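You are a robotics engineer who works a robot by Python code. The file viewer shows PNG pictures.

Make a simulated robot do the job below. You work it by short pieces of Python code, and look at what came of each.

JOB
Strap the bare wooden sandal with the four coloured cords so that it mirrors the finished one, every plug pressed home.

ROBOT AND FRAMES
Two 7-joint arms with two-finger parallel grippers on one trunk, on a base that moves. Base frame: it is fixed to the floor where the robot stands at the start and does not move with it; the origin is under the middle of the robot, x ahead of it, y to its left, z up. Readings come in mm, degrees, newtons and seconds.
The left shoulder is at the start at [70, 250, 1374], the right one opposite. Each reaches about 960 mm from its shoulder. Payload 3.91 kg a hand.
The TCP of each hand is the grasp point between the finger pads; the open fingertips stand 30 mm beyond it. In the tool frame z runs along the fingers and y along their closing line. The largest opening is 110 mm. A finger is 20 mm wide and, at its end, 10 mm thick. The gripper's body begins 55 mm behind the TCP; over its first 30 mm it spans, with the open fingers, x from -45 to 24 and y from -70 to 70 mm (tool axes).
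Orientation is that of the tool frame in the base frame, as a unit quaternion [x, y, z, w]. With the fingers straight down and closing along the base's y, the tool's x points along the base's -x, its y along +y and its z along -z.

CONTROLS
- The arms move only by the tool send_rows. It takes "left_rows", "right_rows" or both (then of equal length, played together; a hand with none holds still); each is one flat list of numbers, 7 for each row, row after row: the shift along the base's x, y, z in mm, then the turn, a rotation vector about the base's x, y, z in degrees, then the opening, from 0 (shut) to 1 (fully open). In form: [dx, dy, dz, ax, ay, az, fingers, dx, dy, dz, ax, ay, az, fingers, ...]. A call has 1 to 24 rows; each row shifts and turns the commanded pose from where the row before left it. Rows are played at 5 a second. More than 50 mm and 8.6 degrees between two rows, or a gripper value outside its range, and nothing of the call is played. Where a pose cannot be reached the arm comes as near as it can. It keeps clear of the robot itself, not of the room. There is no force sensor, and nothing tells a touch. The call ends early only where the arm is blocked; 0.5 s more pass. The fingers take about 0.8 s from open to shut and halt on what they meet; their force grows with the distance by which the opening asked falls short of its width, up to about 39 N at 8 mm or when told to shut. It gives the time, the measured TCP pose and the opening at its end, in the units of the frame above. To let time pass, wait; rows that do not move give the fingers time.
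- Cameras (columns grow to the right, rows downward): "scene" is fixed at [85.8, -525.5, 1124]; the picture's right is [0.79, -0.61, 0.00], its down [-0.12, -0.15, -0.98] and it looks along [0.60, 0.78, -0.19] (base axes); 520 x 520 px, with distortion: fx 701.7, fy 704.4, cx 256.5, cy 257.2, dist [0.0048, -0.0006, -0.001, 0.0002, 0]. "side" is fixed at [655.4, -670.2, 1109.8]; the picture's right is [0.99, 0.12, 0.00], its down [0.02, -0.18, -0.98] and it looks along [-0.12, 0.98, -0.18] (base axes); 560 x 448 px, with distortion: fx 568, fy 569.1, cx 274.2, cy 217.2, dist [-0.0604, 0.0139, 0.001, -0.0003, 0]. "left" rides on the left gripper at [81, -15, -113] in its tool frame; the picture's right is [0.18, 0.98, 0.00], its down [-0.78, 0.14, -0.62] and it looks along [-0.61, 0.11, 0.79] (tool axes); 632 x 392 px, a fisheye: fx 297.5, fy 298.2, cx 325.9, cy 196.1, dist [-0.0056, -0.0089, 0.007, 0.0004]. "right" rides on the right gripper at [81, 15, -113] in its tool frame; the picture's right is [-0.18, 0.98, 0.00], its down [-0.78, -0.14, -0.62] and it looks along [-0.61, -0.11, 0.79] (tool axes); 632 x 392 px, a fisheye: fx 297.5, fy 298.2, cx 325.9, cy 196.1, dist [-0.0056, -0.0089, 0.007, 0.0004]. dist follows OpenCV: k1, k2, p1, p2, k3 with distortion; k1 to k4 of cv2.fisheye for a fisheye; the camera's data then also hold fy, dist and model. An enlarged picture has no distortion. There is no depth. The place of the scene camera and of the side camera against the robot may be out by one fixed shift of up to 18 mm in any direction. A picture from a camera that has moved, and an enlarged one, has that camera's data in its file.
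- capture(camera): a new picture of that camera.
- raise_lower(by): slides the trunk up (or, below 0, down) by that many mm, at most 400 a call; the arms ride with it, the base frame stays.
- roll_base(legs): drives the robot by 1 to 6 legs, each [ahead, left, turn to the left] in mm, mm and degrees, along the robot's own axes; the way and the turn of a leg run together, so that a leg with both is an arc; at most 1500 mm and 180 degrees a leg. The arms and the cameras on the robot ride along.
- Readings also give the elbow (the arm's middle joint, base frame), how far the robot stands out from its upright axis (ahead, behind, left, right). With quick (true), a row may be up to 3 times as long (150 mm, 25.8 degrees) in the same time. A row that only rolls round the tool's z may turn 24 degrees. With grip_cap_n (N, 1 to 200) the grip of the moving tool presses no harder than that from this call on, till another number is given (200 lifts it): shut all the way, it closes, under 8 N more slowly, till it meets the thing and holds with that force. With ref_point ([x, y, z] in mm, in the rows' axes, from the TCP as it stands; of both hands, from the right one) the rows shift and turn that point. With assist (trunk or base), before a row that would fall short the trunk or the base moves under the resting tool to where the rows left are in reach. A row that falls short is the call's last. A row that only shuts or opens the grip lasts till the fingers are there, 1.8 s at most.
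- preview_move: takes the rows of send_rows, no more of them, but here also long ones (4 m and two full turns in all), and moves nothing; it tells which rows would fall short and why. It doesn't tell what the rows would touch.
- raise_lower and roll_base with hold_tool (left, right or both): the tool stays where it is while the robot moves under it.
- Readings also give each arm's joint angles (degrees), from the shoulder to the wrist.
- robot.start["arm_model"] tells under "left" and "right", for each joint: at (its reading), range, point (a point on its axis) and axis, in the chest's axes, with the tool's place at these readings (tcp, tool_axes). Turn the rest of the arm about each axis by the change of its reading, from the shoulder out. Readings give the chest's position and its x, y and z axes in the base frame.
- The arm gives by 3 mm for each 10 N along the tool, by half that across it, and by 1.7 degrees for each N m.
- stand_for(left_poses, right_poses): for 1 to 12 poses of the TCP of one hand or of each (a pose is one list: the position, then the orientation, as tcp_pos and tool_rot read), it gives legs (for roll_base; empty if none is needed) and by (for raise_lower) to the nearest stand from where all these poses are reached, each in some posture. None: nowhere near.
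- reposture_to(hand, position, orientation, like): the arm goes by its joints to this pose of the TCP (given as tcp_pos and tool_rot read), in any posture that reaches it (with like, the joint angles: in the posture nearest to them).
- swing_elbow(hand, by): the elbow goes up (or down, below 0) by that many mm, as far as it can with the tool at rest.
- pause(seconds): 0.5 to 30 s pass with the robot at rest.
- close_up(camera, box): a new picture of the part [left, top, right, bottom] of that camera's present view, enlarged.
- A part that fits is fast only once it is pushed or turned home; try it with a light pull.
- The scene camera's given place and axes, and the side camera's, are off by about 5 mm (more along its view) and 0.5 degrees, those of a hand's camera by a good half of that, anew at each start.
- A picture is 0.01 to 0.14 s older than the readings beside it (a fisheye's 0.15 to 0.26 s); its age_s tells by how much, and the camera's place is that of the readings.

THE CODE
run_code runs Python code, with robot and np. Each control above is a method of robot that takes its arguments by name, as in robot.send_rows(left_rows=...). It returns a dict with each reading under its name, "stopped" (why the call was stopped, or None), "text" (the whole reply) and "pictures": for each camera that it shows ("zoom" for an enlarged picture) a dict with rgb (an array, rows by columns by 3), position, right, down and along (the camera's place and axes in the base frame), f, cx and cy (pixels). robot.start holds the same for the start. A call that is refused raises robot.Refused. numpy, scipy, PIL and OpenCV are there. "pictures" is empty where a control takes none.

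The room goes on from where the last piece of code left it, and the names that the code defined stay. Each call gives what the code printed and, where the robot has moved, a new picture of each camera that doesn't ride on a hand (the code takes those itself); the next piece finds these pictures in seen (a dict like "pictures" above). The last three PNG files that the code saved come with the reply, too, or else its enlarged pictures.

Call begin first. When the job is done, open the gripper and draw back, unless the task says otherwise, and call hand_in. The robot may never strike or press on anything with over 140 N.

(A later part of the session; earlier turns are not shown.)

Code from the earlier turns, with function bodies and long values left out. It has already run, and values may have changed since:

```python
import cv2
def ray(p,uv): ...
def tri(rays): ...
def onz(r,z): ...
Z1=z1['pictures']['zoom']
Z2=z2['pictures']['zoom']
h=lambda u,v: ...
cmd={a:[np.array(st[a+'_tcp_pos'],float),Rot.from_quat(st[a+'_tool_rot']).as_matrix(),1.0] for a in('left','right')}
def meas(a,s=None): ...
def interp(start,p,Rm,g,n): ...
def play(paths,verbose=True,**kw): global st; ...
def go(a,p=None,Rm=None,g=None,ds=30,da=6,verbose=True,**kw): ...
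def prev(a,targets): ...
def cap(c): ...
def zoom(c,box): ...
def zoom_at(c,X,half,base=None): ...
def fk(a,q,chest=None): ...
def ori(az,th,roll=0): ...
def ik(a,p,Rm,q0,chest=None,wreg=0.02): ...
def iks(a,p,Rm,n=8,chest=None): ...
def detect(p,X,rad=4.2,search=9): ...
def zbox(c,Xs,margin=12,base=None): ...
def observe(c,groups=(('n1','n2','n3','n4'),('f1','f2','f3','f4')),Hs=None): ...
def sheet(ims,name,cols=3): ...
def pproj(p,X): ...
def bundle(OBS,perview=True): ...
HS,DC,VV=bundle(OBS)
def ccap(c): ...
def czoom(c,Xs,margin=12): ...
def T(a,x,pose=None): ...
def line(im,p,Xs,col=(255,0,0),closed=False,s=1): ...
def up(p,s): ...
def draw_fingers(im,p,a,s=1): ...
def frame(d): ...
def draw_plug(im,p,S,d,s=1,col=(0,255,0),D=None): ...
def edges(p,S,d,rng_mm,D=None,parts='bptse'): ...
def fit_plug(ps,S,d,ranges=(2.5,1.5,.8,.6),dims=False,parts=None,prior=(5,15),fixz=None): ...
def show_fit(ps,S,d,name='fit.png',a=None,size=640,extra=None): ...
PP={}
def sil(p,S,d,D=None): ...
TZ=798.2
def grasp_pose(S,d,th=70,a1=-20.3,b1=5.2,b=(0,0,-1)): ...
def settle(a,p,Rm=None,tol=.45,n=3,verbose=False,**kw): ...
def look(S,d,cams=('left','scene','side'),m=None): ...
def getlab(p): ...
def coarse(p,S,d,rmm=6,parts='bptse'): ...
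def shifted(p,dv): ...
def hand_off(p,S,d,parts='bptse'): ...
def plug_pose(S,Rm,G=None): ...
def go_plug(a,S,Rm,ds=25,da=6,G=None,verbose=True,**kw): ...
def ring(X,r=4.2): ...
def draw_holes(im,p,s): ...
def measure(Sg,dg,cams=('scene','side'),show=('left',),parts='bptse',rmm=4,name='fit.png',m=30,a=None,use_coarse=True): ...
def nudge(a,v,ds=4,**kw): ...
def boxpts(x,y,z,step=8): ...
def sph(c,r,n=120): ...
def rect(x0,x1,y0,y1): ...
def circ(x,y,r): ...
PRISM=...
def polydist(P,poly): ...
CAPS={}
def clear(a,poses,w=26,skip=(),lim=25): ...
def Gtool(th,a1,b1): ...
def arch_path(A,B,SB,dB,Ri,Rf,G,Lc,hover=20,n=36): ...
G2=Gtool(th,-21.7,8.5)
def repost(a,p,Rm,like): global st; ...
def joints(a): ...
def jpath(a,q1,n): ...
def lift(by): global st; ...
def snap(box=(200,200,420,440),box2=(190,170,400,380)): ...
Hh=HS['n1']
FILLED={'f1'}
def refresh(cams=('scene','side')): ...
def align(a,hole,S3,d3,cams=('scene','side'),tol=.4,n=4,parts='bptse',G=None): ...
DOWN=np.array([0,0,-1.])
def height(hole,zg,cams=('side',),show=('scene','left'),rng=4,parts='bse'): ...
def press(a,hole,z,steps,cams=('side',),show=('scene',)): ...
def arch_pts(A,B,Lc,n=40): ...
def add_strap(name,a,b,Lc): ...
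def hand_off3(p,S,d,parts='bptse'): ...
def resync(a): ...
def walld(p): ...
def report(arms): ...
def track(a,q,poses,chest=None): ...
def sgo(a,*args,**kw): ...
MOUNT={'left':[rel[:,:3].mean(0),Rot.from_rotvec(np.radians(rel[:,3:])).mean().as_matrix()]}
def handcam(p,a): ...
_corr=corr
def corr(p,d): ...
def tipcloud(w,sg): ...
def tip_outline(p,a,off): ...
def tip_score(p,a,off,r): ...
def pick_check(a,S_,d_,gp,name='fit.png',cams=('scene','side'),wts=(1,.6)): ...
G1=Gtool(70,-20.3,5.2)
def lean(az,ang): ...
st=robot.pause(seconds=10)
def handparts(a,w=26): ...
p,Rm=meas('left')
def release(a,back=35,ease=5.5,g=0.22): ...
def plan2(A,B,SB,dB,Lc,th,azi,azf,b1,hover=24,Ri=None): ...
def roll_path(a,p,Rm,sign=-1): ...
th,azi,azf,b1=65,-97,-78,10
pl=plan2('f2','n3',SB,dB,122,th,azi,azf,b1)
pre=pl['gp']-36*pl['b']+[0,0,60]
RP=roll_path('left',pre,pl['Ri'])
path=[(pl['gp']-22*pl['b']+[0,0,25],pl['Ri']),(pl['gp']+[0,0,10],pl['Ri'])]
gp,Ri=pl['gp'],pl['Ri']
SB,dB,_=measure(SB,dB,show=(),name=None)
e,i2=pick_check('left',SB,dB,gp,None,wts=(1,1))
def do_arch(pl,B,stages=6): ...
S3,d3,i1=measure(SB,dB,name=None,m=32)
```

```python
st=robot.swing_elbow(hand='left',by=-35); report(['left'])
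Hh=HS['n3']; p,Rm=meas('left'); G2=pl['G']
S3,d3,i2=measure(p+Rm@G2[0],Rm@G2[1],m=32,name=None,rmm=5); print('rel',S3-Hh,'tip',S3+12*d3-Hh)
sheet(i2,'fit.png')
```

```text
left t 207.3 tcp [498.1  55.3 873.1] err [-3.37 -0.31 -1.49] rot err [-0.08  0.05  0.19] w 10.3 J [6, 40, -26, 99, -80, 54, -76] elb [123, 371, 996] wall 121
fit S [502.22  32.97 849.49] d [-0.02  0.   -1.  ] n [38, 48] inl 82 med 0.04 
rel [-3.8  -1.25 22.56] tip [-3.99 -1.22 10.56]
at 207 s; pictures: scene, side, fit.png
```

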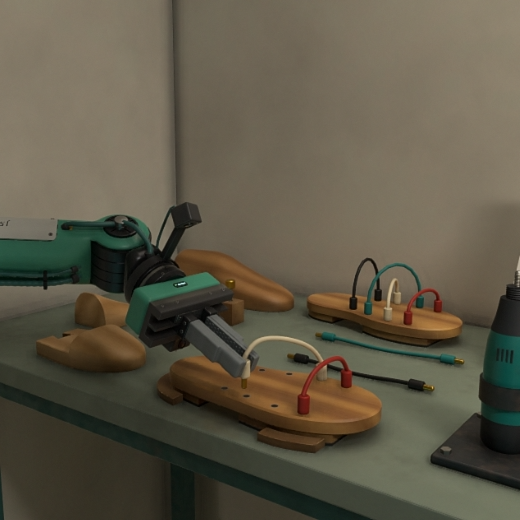

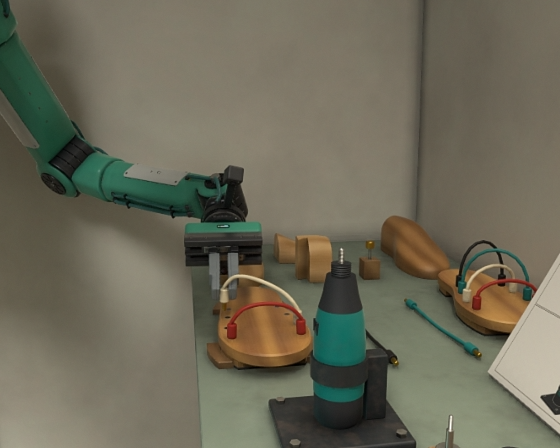

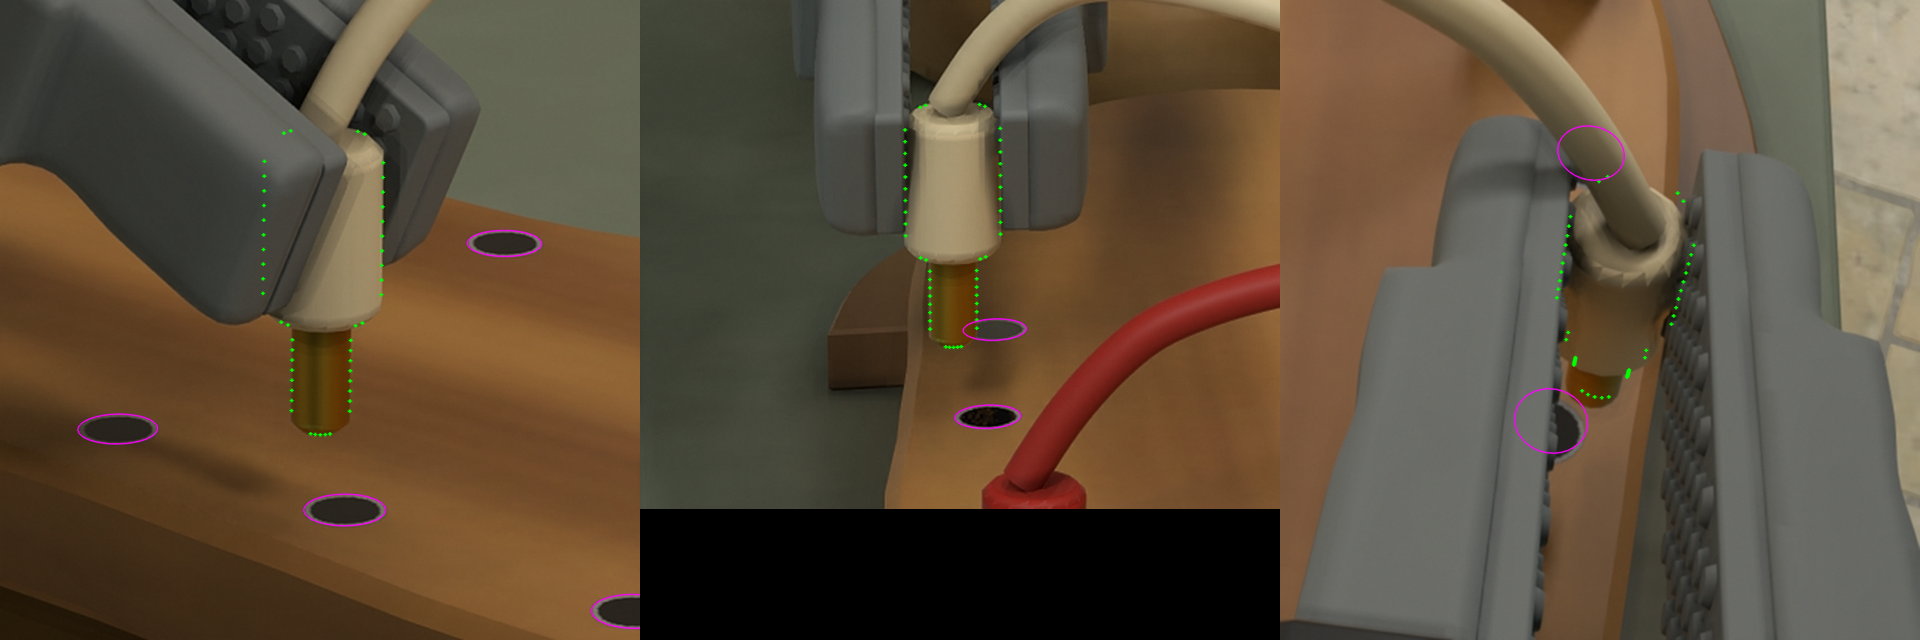

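```python
S3,d3,i1=align('left','n3',S3,d3)
e=(S3+12*d3-HS['n3'])[:2]
if np.linalg.norm(e)<.9:
    zz_,i2=press('left','n3',S3[2]-HS['n3'][2],[5],cams=('scene','side'),show=('left',)); i1+=i2
    if zz_<11.3:
        zz_,i2=press('left','n3',zz_,[5,4,3],cams=('scene','side'),show=('left',)); i1+=i2
sheet(i1,'fit.png')
```

```text
fit S [508.59  34.9  840.4 ] d [-0.01  0.01 -1.  ] n [37, 48] inl 85 med 0.05 
  tip rel [2.43 0.74 1.46]
fit S [505.49  33.13 839.36] d [-0.01  0.   -1.  ] n [37, 48] inl 84 med 0.04 
  tip rel [-0.65 -1.03  0.43]
fit S [506.36  34.8  841.45] d [-0.01  0.01 -1.  ] n [38, 48] inl 86 med 0.04 
  tip rel [0.22 0.67 2.52]
fit S [506.48  34.79 841.44] d [-0.01  0.01 -1.  ] n [37, 48] inl 85 med 0.03 
  tip rel [0.35 0.65 2.51]
fit S [505.79  34.38 836.7 ] d [ 0.  0. -1.] n [16] inl 14 med 0.03 
fit S [505.88  34.19 836.65] d [-0.    0.01 -1.  ] n [26] inl 26 med 0.06 
  pushed 5 went 4.76 rel [-0.18  0.07  9.74] lag [-1.06  0.05 -1.1 ] w 10.3
fit S [505.72  34.41 833.03] d [-0.  0. -1.] n [16] inl 16 med 0.02 
fit S [505.79  34.15 833.21] d [-0.01  0.01 -1.  ] n [27] inl 25 med 0.08 
  pushed 5 went 3.56 rel [-0.26  0.08  6.18] lag [-1.86 -0.95 -0.1 ] w 10.3
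fit S [505.75  34.42 831.2 ] d [-0.   -0.01 -1.  ] n [16] inl 15 med 0.02 
fit S [505.85  34.16 831.49] d [ 0.01  0.01 -1.  ] n [25] inl 25 med 0.05 
  pushed 4 went 1.77 rel [-0.22  0.08  4.41] lag [-0.96 -0.05  1.7 ] w 10.3
fit S [505.78  34.41 827.97] d [-0.   -0.01 -1.  ] n [16] inl 16 med 0.04 
fit S [505.78  34.15 828.29] d [-0.    0.01 -1.  ] n [27] inl 27 med 0.04 
  pushed 3 went 3.21 rel [-0.24  0.07  1.2 ] lag [-2.26  0.05  2.7 ] w 10.3
at 213 s; pictures: scene, side, fit.png
```

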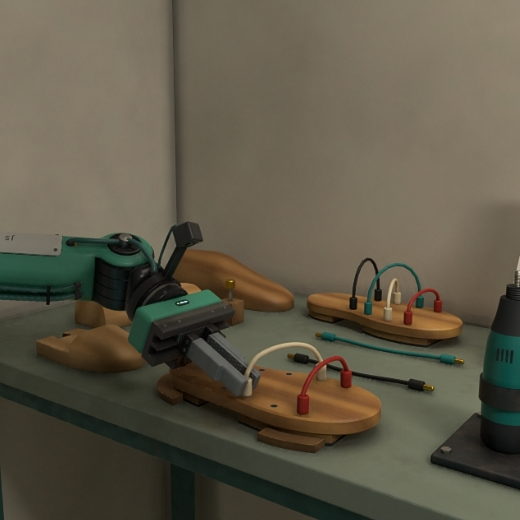

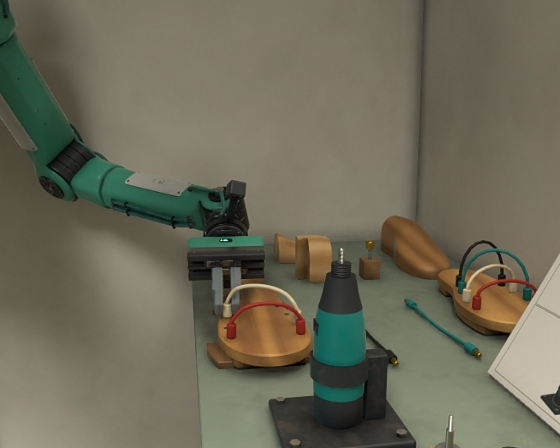

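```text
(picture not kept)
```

```python
zz_,i2=press('left','n3',zz_,[2,1.5],cams=('scene','side'),show=())
if zz_>0.1: zz_,i2=press('left','n3',zz_,[1.2],cams=('scene','side'),show=())
release('left',back=20,ease=6)
sgo('left',cmd['left'][0]+[20,0,60],ds=15)
st=robot.pause(seconds=1.5)
FILLED.add('n3'); refresh()
def check(names,name='fit.png'):
    ims=[]
    for n in names:
        S3,d3,i2=measure(HS[n],DOWN,parts='bse',show=(),name=None,use_coarse=False); print(n,'rel',S3-HS[n]); ims+=[cv2.resize(i,None,fx=.7,fy=.7,interpolation=cv2.INTER_AREA) for i in i2]
    sheet(ims,name,4)
check(['n3','f2','n1','f1'])
sheet(snap((220,300,380,460),(200,260,330,370)),'s.png',2)
```

```text
fit S [505.75  34.34 826.85] d [ 0.01  0.01 -1.  ] n [16] inl 15 med 0.02 
fit S [505.85  34.19 826.9 ] d [-0.    0.01 -1.  ] n [27] inl 26 med 0.06 
  pushed 2 went 1.27 rel [-0.2   0.07 -0.07] lag [-2.66  0.25  2.8 ] w 10.3
fit S [505.71  34.36 826.87] d [ 0.01  0.   -1.  ] n [16] inl 15 med 0.01 
fit S [505.79  34.19 826.86] d [-0.01 -0.01 -1.  ] n [26] inl 25 med 0.08 
  pushed 1.5 went 0.01 rel [-0.24  0.08 -0.08] lag [-2.66  0.25  4.2 ] w 10.3
left t 217.2 tcp [497.4  74.5 863.7] err [-2.29  0.32 -2.45] rot err [ 0.04 -0.05  0.16] w 24.3 J [6, 41, -26, 97, -77, 55, -79] elb [119, 377, 1001] wall 114
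left t 218.6 tcp [520.8  73.5 923.3] err [ 1.11 -0.68 -2.85] rot err [ 0.02  0.23 -0.01] w 24.3 J [10, 43, -25, 101, -78, 57, -71] elb [140, 387, 1012] wall 110
Traceback (most recent call last):
  File "code56", line 5, in <module>
    sgo('left',cmd['left'][0]+[20,0,60],ds=15)
    ~~~^^^^^^^^^^^^^^^^^^^^^^^^^^^^^^^^^^^^^^^
  File "code40", line 4, in sgo
    if walld(st['left_elbow'])<115: raise RuntimeError('elbow near wall')
                                    ^^^^^^^^^^^^^^^^^^^^^^^^^^^^^^^^^^^^^
RuntimeError: elbow near wall
at 219 s; pictures: scene, side, 708_zoom.png, 711_zoom.png, 713_zoom.png
```

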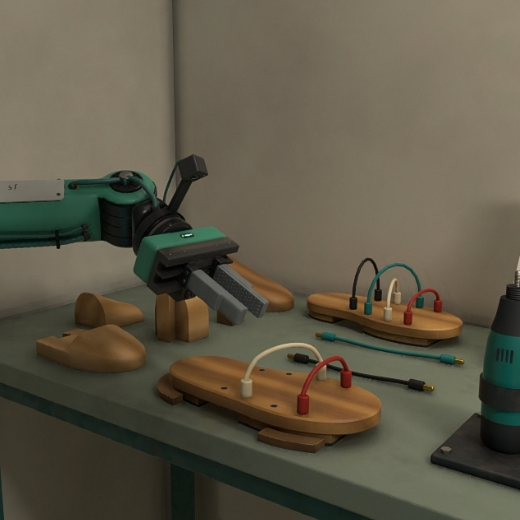

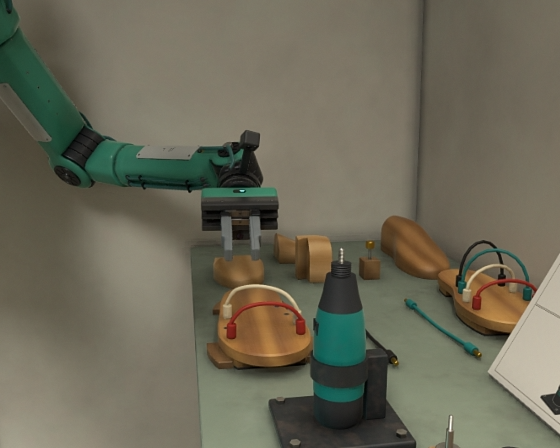

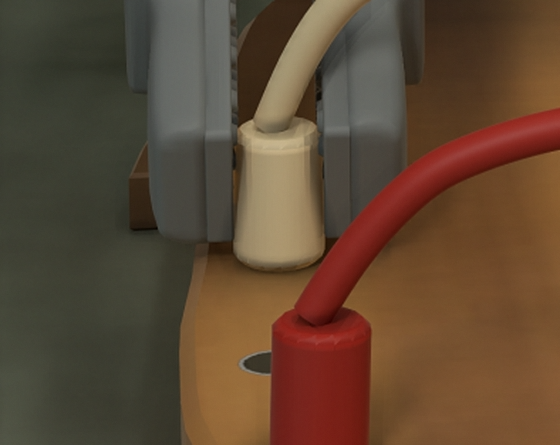

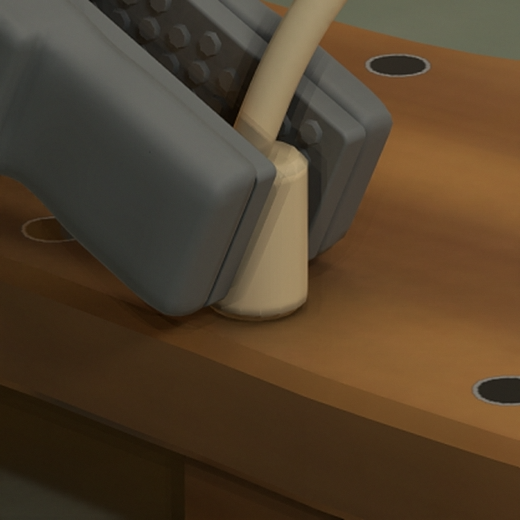

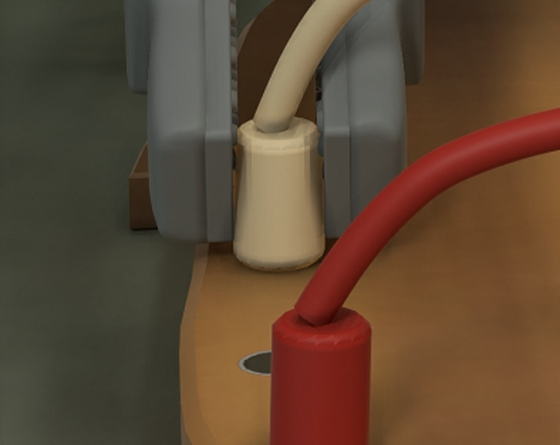

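```python
sgo('left',[600,80,950],ori(-78,55),ds=20)
FILLED.add('n3'); refresh()
def check(names,name='fit.png'):
    ims=[]
    for n in names:
        S3,d3,i2=measure(HS[n],DOWN,parts='bse',show=(),name=None,use_coarse=False); print(n,'rel',S3-HS[n]); ims+=[cv2.resize(i,None,fx=.7,fy=.7,interpolation=cv2.INTER_AREA) for i in i2]
    sheet(ims,name,4)
check(['n3','f2','n1','f1'])
sheet(snap((220,300,380,460),(200,260,330,370)),'s.png',2)
add_strap('cream','f2','n3',124)
print(CAPS['cream'][0][:,2].max(),CAPS['red'][0][:,2].max())
```

```text
left t 220.1 tcp [600.   79.4 945.9] err [ 0.  -0.6 -4.1] rot err [-0.4   0.08 -0.17] w 24.3 J [26, 41, -32, 92, -86, 64, -62] elb [223, 375, 1032] wall 144
sandal shift [ 0.48 -0.31 -0.14] n [('sc', 'n2'), ('sc', 'n4'), ('sc', 'f3'), ('sc', 'f4'), ('si', 'f3'), ('si', 'f4')] rms 0.12
fit S [505.69  34.34 826.76] d [-0.01 -0.01 -1.  ] n [28, 28] inl 54 med 0.07 
n3 rel [ 0.13  0.01 -0.18]
fit S [601.62  21.87 826.85] d [ 0.04 -0.01 -1.  ] n [25, 22] inl 40 med 0.03 
f2 rel [-0.29  0.02 -0.08]
fit S [524.92 -34.24 826.8 ] d [-0.04 -0.02 -1.  ] n [28, 28] inl 56 med 0.02 
n1 rel [ 0.29  0.01 -0.13]
fit S [608.94 -10.07 826.89] d [ 0.04  0.01 -1.  ] n [28, 28] inl 56 med 0.02 
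f1 rel [-0.35 -0.2  -0.05]
874.4100299561966 866.9161124699099
at 220 s; pictures: scene, side, fit.png, s.png
```

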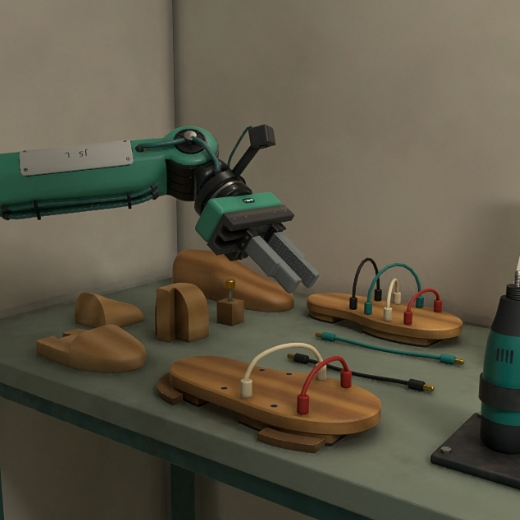

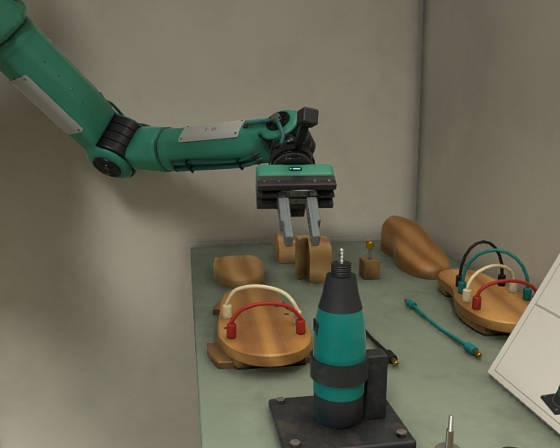

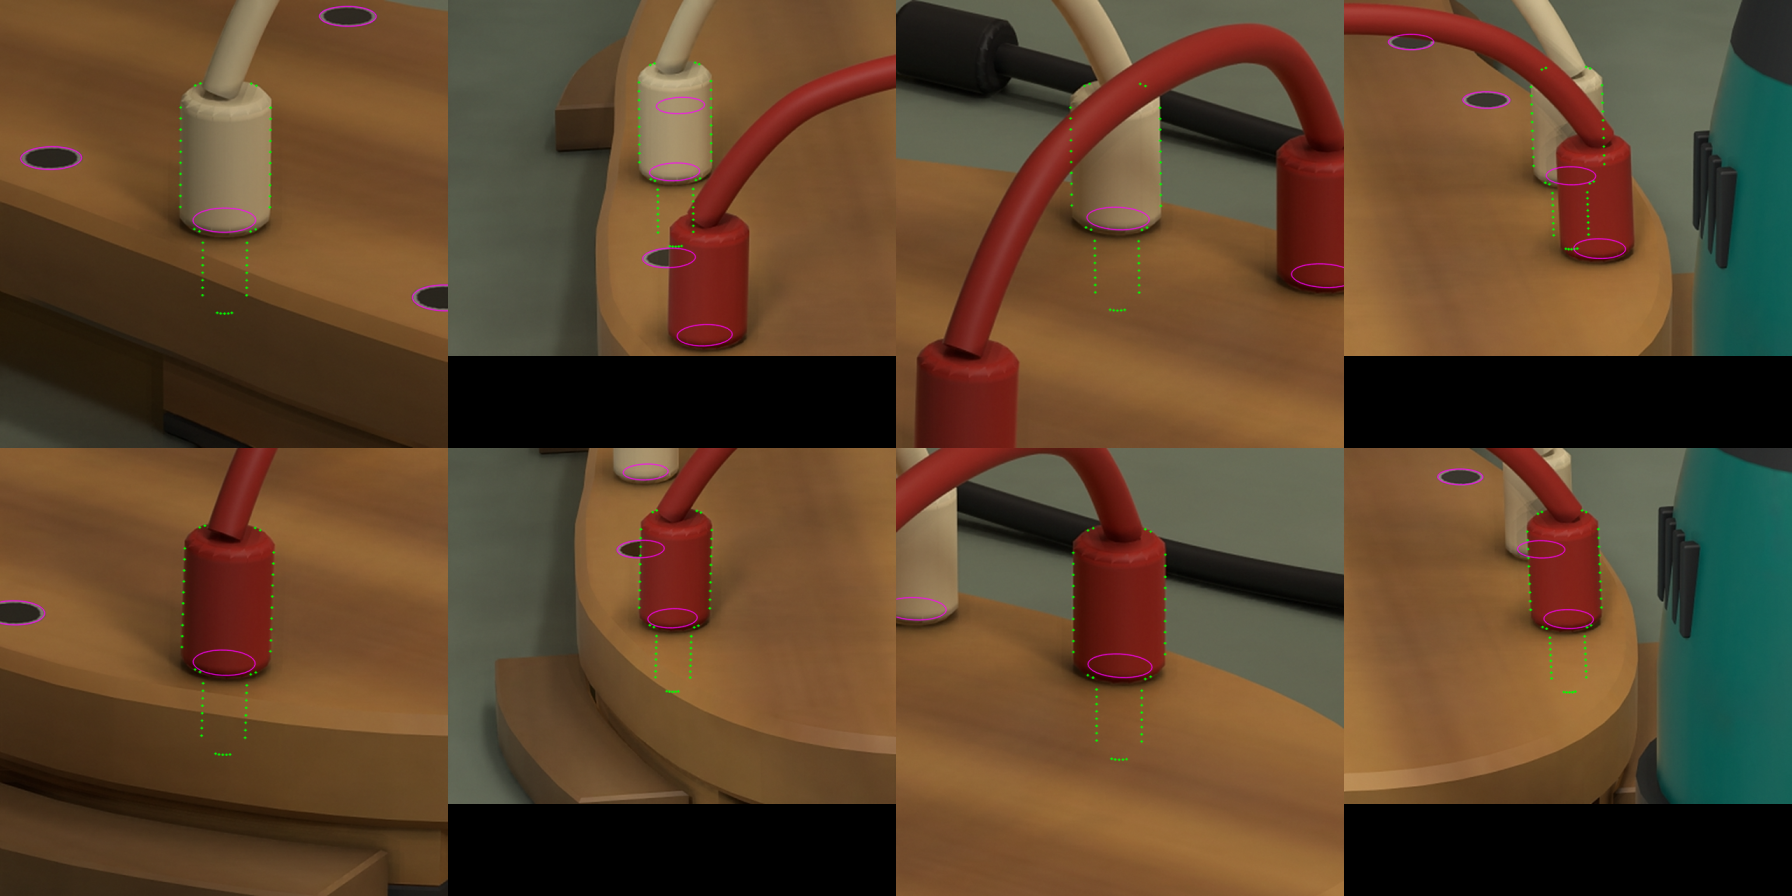

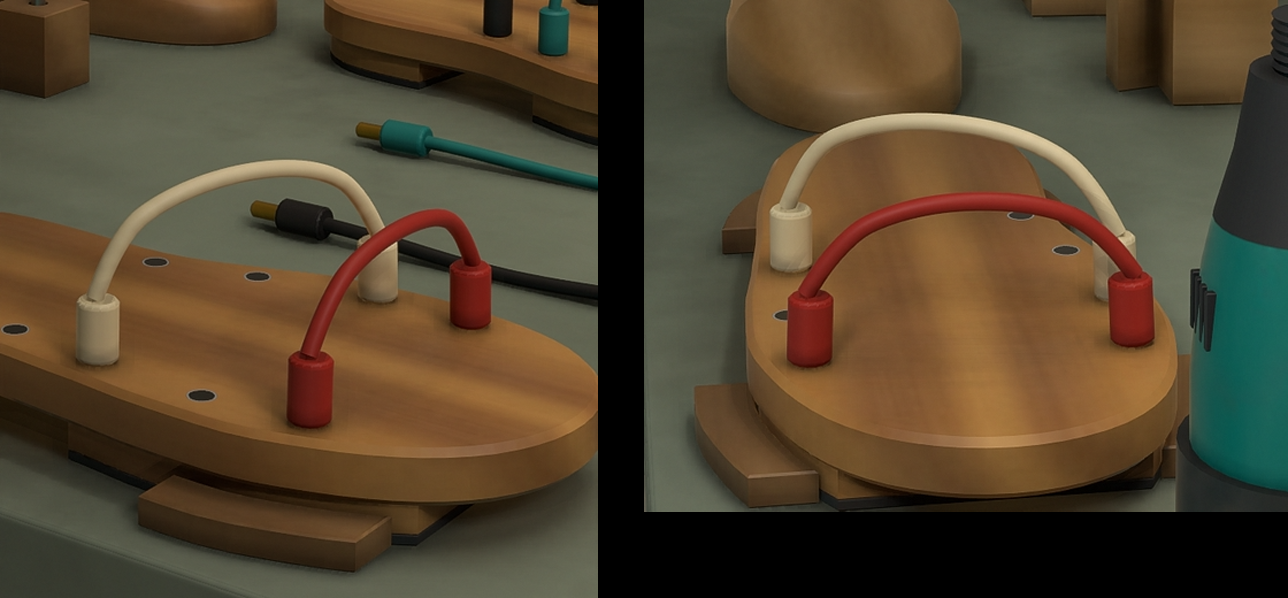

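```python
Z1c=_corr(Z1,DC['scene']);Z2c=_corr(Z2,DC['side']); FP={}
for n,a,b in [('k near',(158,595),(322,448)),('t near',(286,637),(345,497)),('c near',(455,688),(380,560)),('r near',(630,725),(454,616)),('k far',(372,522),(641,444)),('c far',(533,548),(726,490)),('t far',(732,582),(834,550))]:
    FP[n],e=tri([ray(Z1c,h(*a)),ray(Z2c,h(*b))]); print(n,FP[n],e)
FP['r far']=onz(ray(Z1c,h(888,618)),FP['t far'][2]); print(FP['r far'])
for c,Lc in(('k',142),('t',158),('c',124),('r',106.5)):
    A,B=FP[c+' near'],FP[c+' far']; CAPS['F'+c]=(arch_pts(A,B,Lc),3); CAPS['Fp'+c]=(A+np.outer(np.linspace(0,13,6),[0,0,1]),6)
PRISM['fin']=(np.array([[822,40],[960,40],[930,330],[810,330],[835,200]],float),TZ,828)
S_,d_=PP['tL']; d_=d_*[1,1,0]; d_/=np.linalg.norm(d_); S_[2]=TZ+6
ps=look(S_,d_,cams=('scene','side')); S_,d2=fit_plug(ps,S_,d_,ranges=(1.2,.8,.5),prior=(.7,1),fixz=TZ+6)
gp,gR=grasp_pose(S_,d_); print(gp)
clear('left',[(gp+[0,0,z],gR) for z in(60,30,0)],lim=35)
for dz in(0,-100):
    track('left',np.array([45,24,-63,63,-141,92,-35.]),[(gp+[0,0,80],gR),(gp,gR)],np.array(st['chest position'])+[0,0,dz])
```

```text
k near [844.02 211.51 827.66] [0.21, 0.21]
t near [842.62 179.12 827.22] [0.03, 0.03]
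c near [841.74 139.47 827.14] [0.18, 0.18]
r near [849.13 107.87 826.87] [0.12, 0.12]
k far [913.74 224.88 827.13] [0.05, 0.05]
c far [922.78 193.61 827.2 ] [0.04, 0.04]
t far [933.13 156.03 827.15] [0.06, 0.06]
[936.09 123.83 827.15]
fit S [763.83 192.   804.23] d [-0.32  0.95 -0.  ] n [49, 48] inl 93 med 0.04 
[770.8  171.83 831.11]
clearances [(('tips', 'cords'), (-5.8, 2)), (('tips', 'table'), (0.8, 2)), (('body', 'Ft'), (4.8, 2)), (('body', 'Fc'), (6.6, 2)), (('fing', 'cords'), (17.3, 2)), (('body', 'Fk'), (18.9, 2)), (('body', 'Fpc'), (26.4, 2)), (('fing', 'table'), (29.1, 2)), (('body', 'Fpt'), (30.0, 2)), (('fing', 'fin'), (30.6, 2))]
   [771. 172. 911.] [  76.   13.  -99.   30. -103.   84.  -51.] err 0.0 margin 28 elbow [ 449.  193. 1203.] wall 380
   [771. 172. 831.] [  68.    2.  -97.    6. -104.   75.  -61.] err 7.0 margin 4 elbow [ 439.  116. 1152.] wall 451
   [771. 172. 911.] [  83.   19.  -97.   42. -102.   93.  -47.] err 0.0 margin 22 elbow [ 449.  235. 1157.] wall 340
   [771. 172. 831.] [  78.   15. -101.   33. -101.   85.  -49.] err 0.0 margin 30 elbow [ 450.  205. 1118.] wall 369
at 220 s; pictures: 749_zoom.png, 751_zoom.png
```

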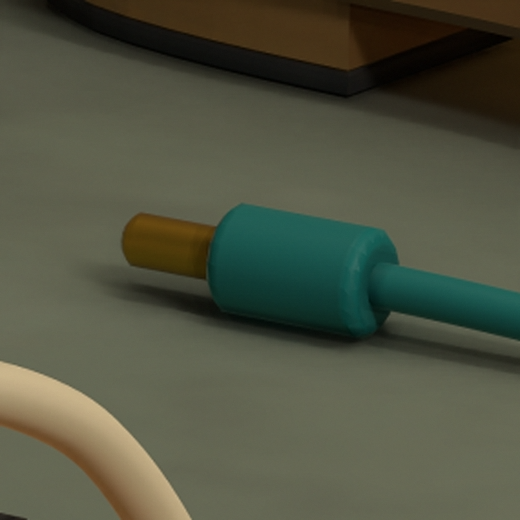

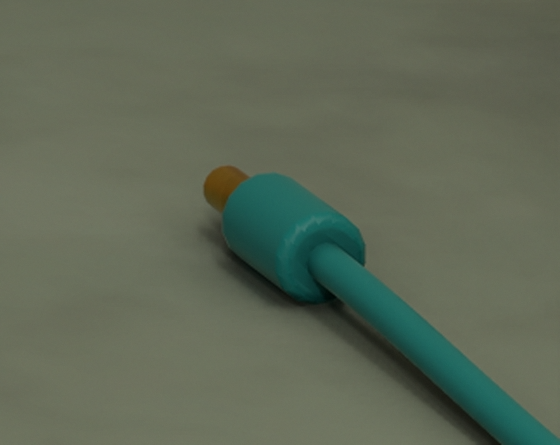

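```python
gp,gR=grasp_pose(S_,d_,b=np.array([0,0,-1.])+0.035*np.array([d_[1],-d_[0],0]),b1=5.0)
clear('left',[(gp+[0,0,z],gR) for z in(30,0)],lim=20)
sgo('left',[680,110,1030],ori(-74,20),g=0.23)
lift(-80)
sgo('left',[745,160,930],ori(-72,-12))
sgo('left',gp+[-8,0,50],gR)
sgo('left',gp+[-1,0,18],gR,ds=10)
e,i1=pick_check('left',S_,d_,gp,None,wts=(1,1))
sheet(i1+snap((240,220,440,420),(340,190,540,350)),'fit.png')
```

```text
clearances [(('tips', 'cords'), (-5.7, 1)), (('tips', 'table'), (0.2, 1)), (('body', 'Ft'), (7.6, 1)), (('body', 'Fc'), (8.5, 1)), (('fing', 'cords'), (16.5, 1))]
left t 221.8 tcp [ 678.6  109.1 1029. ] err [-1.4 -0.9 -1. ] rot err [-0.25  0.01  0.18] w 24.3 J [55, 38, -47, 85, -107, 89, -39] elb [342, 353, 1124] wall 197
trunk -80.29999999999995 None
left t 223.3 tcp [677.3 110.9 948.7] err [-2.7  0.9 -1. ] rot err [-0.38 -0.2   0.04] w 24.3 J [54, 37, -46, 85, -108, 89, -40] elb [342, 350, 1045] wall 200
right t 223.3 tcp [ 379.2 -314.4 1167. ] err [0.6 1.6 0.2] rot err [-0.11  0.    0.  ] w 110.2 J [97, 50, -71, 134, -70, 104, -92] elb [342, -673, 1265] wall 1185
left t 225.0 tcp [740.8 158.9 928. ] err [-4.2 -1.1 -2. ] rot err [-0.18  0.06 -0.16] w 24.3 J [69, 26, -64, 60, -123, 102, -45] elb [415, 283, 1097] wall 284
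left t 226.0 tcp [759.  171.2 881.5] err [-2.9  -0.32  0.21] rot err [ 0.03 -0.23  0.07] w 24.3 J [69, 21, -69, 48, -129, 98, -46] elb [429, 246, 1094] wall 324
left t 227.8 tcp [768.4 172.  849. ] err [-0.5   0.48 -0.29] rot err [ 0.03 -0.23  0.07] w 24.3 J [68, 18, -70, 41, -130, 94, -49] elb [432, 226, 1086] wall 344
fit S [760.55 190.8  807.02] d [-0.33  0.94 -0.05] n [47] inl 46 med 0.06 
reading off [ 3.03  2.51 -1.62] grid [ 2.    0.25 -1.75] size says 1.8 | true - wanted [ 1.53  2.99 16.09]
at 228 s; pictures: scene, side, fit.png
```

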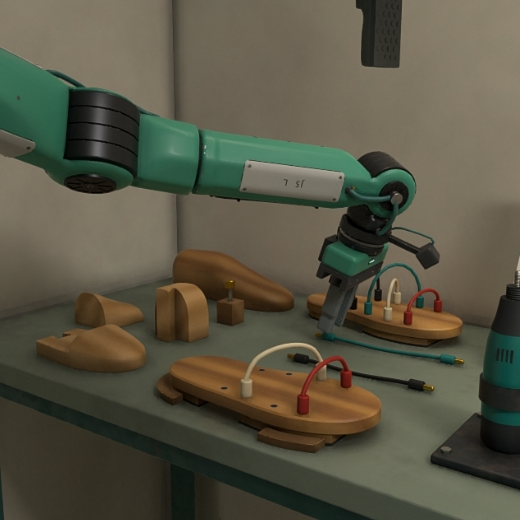

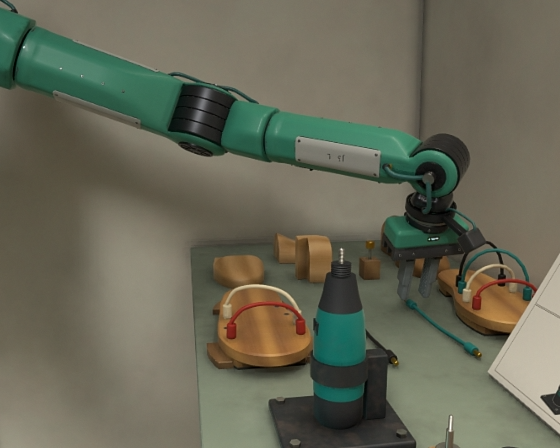

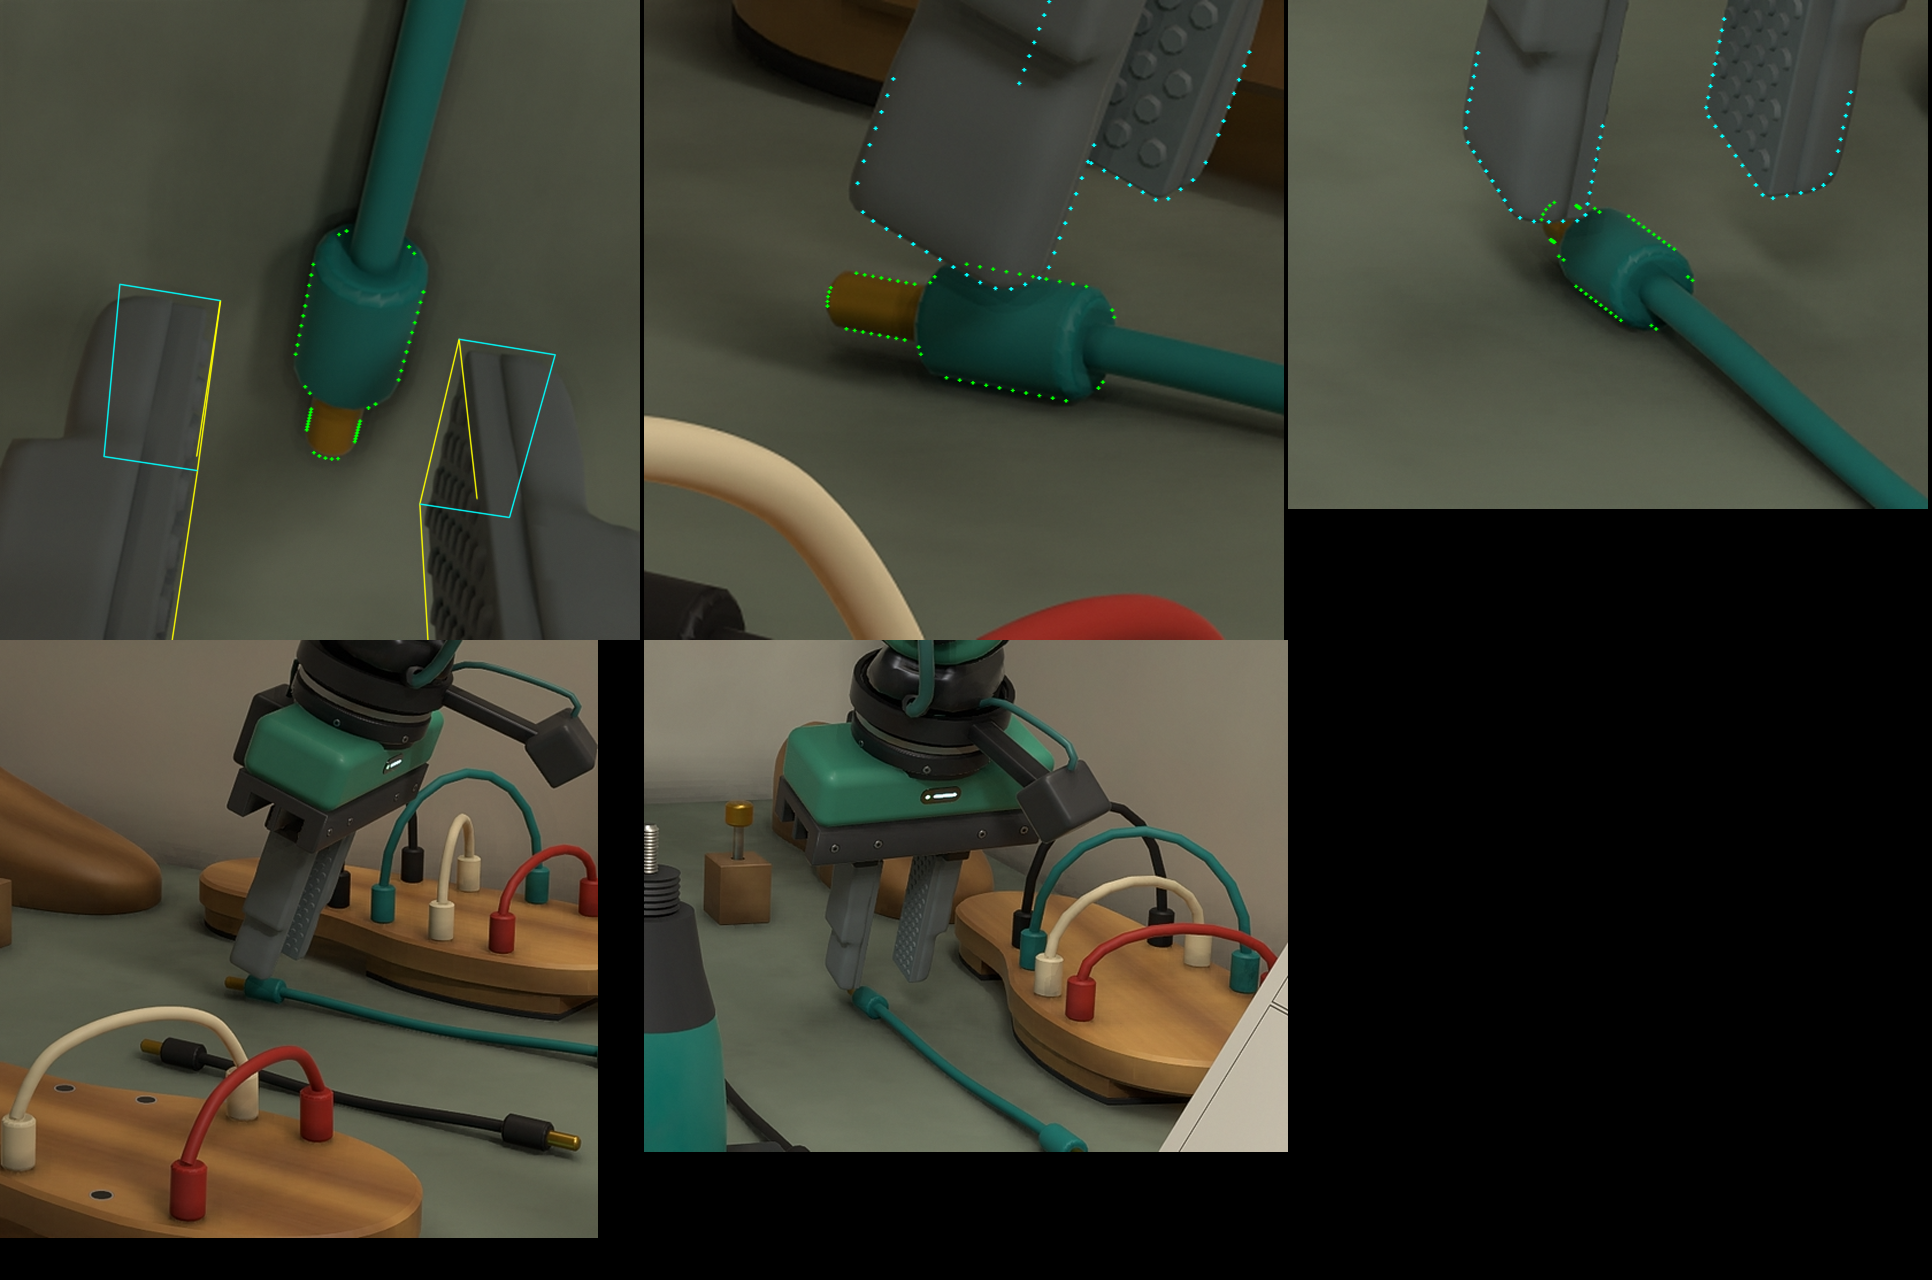

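```python
nudge('left',-e+[-.7,0,4],ds=4)
e,i1=pick_check('left',S_,d_,gp,None,wts=(1,1))
nudge('left',-e+[-.3,0,0],ds=2)
e,i1=pick_check('left',S_,d_,gp,None,wts=(1,1))
if abs(e[2])>.7 or abs(e@d_)>.9:
    nudge('left',-e,ds=2); e,i1=pick_check('left',S_,d_,gp,None,wts=(1,1))
a1=snap((240,220,440,420),(390,230,500,320))
go('left',g=0.)
nudge('left',[-6,0,20],ds=6)
sheet(i1+[up(p,640/p['rgb'].shape[1]) for p in look(S_+[-6,0,20],d_)]+a1,'fit.png')
```

```text
left t 228.9 tcp [765.  167.9 836.8] err [-1.67 -0.63 -0.4 ] rot err [ 0.03 -0.23  0.07] w 24.3 J [67, 17, -71, 41, -130, 93, -48] elb [427, 220, 1079] wall 348
fit S [760.06 189.84 804.97] d [-0.33  0.94 -0.05] n [47] inl 46 med 0.06 
reading off [ 2.88  2.4  -1.18] grid [ 1.75 -0.75  0.  ] size says 1.1 | true - wanted [-2.02 -1.22  4.33]
left t 229.7 tcp [766.7 169.2 833.6] err [-1.69 -0.55  0.72] rot err [ 0.03 -0.23  0.07] w 24.3 J [67, 17, -71, 40, -130, 92, -48] elb [432, 217, 1082] wall 353
fit S [760.93 190.56 806.68] d [-0.33  0.94 -0.06] n [46] inl 44 med 0.06 
reading off [ 2.75  1.84 -1.84] grid [ 1.75  0.   -0.75] size says 1.8 | true - wanted [-0.45 -0.48  0.47]
left t 230.3 tcp [766.7 169.4 833.4] err [-1.69 -0.35  0.52] rot err [ 0.02 -0.21 -0.03] w 10.4 J [67, 17, -71, 40, -130, 92, -49] elb [432, 217, 1082] wall 353
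left t 231.5 tcp [760.6 169.  852.8] err [-1.79 -0.75 -0.08] rot err [ 0.17 -0.19 -0.03] w 10.4 J [68, 19, -70, 45, -129, 95, -47] elb [429, 235, 1087] wall 334
at 232 s; pictures: scene, side, fit.png
```

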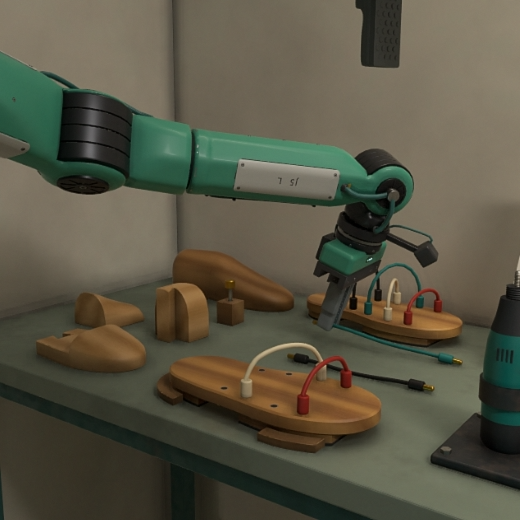

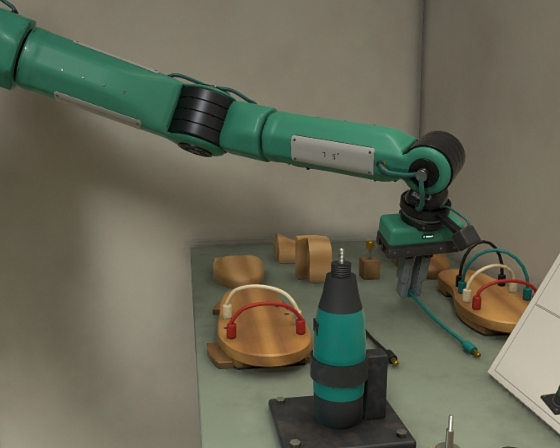

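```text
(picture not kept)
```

```python
GT=G1
sgo('left',cmd['left'][0]+[-15,-5,50],ds=12)
lift(100)
go_plug('left',[680,130,980],ori(-80,25),da=5)
Rup=ori(-96,70)
clear('left',[plug_pose(HS['f3']+[0,0,z],Rup) for z in(0,30)],w=24,skip=('cords',))
go_plug('left',[610,85,920],Rup,da=5)
st=robot.pause(seconds=4)
sheet(snap((180,120,440,400),(170,100,400,380)),'s.png',2)
```

```text
left t 233.1 tcp [744.9 166.1 902.9] err [-2.49  1.35  0.02] rot err [ 0.02 -0.21 -0.03] w 10.4 J [68, 23, -68, 56, -129, 102, -44] elb [419, 263, 1096] wall 304
trunk 97.20000000000005 None
left t 234.9 tcp [745.1 164.2 999.6] err [-2.29 -0.55 -0.48] rot err [ 0.02 -0.21 -0.03] w 10.4 J [68, 23, -68, 56, -129, 103, -44] elb [419, 263, 1195] wall 305
right t 234.9 tcp [ 378.4 -315.7 1265.6] err [-0.2  0.3  1.6] rot err [-0.11  0.11  0.  ] w 110.2 J [97, 50, -71, 134, -70, 104, -92] elb [340, -672, 1363] wall 1184
left t 237.5 tcp [ 676.8  133.3 1013.8] err [-2.52 -0.56 -0.29] rot err [-0.1   0.06  0.04] w 10.4 J [51, 40, -47, 81, -102, 84, -52] elb [325, 367, 1136] wall 180
clearances [(('tips', 'sandal'), (1.4, 0)), (('wrist', 'mid'), (6.6, 0)), (('fing', 'sandal'), (10.9, 0)), (('box', 'cradle2'), (11.9, 0)), (('body', 'sandal'), (14.9, 0)), (('box', 'sandal'), (15.1, 0)), (('tips', 'f2'), (22.7, 0)), (('tips', 'cream'), (24.1, 1)), (('box', 'table'), (24.5, 0))]
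left t 240.8 tcp [610.5 109.8 942.4] err [-2.31 -1.93  1.07] rot err [-0.3  -0.27  0.36] w 10.4 J [31, 34, -30, 68, -67, 84, -92] elb [262, 341, 1048] wall 187
at 245 s; pictures: scene, side, s.png
```

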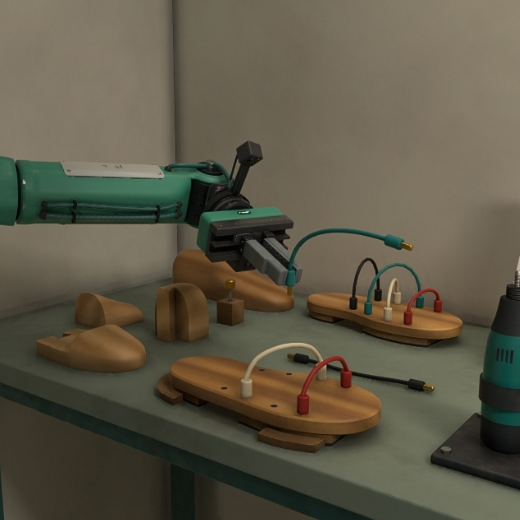

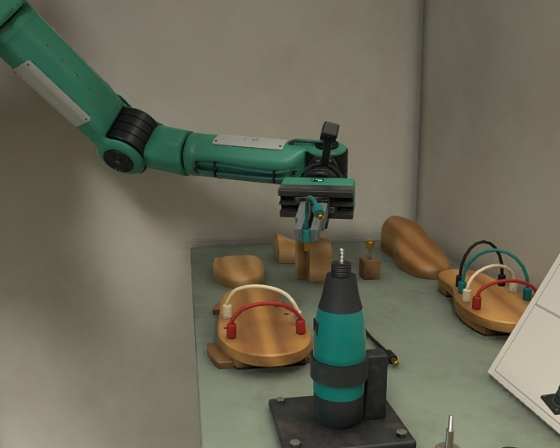

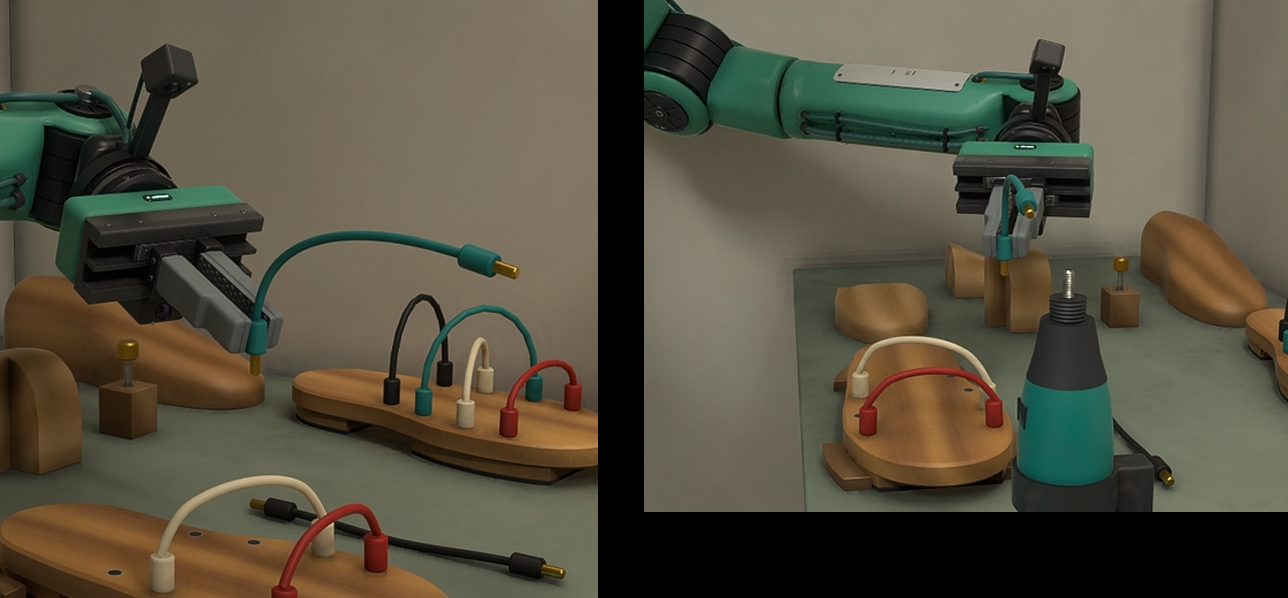

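```python
def find_plug(colour,cams=('scene','side')):
    pass
go_plug('left',[606,80,930],lean(205,14)@Rup,da=4)
st=robot.pause(seconds=8); a1=snap((120,160,400,440),(120,140,380,380))
go_plug('left',[595,70,890],Rup,da=3)
st=robot.pause(seconds=6); a2=snap((120,160,400,440),(120,140,380,380))
st=robot.pause(seconds=10); a3=snap((120,160,400,440),(120,140,380,380))
sheet([a1[0],a2[0],a3[0],a1[1],a2[1],a3[1]],'s.png')
```

```text
left t 246.1 tcp [601.2 102.9 955.8] err [-2.56 -1.48  1.75] rot err [ 0.07 -0.02  0.36] w 10.4 J [28, 38, -29, 80, -73, 77, -96] elb [235, 361, 1049] wall 160
left t 256.1 tcp [595.4  94.8 913.9] err [-2.41 -1.93  2.57] rot err [ 0.1  -0.34  0.3 ] w 10.4 J [29, 33, -31, 69, -68, 82, -94] elb [247, 331, 1035] wall 193
at 272 s; pictures: scene, side, s.png
```

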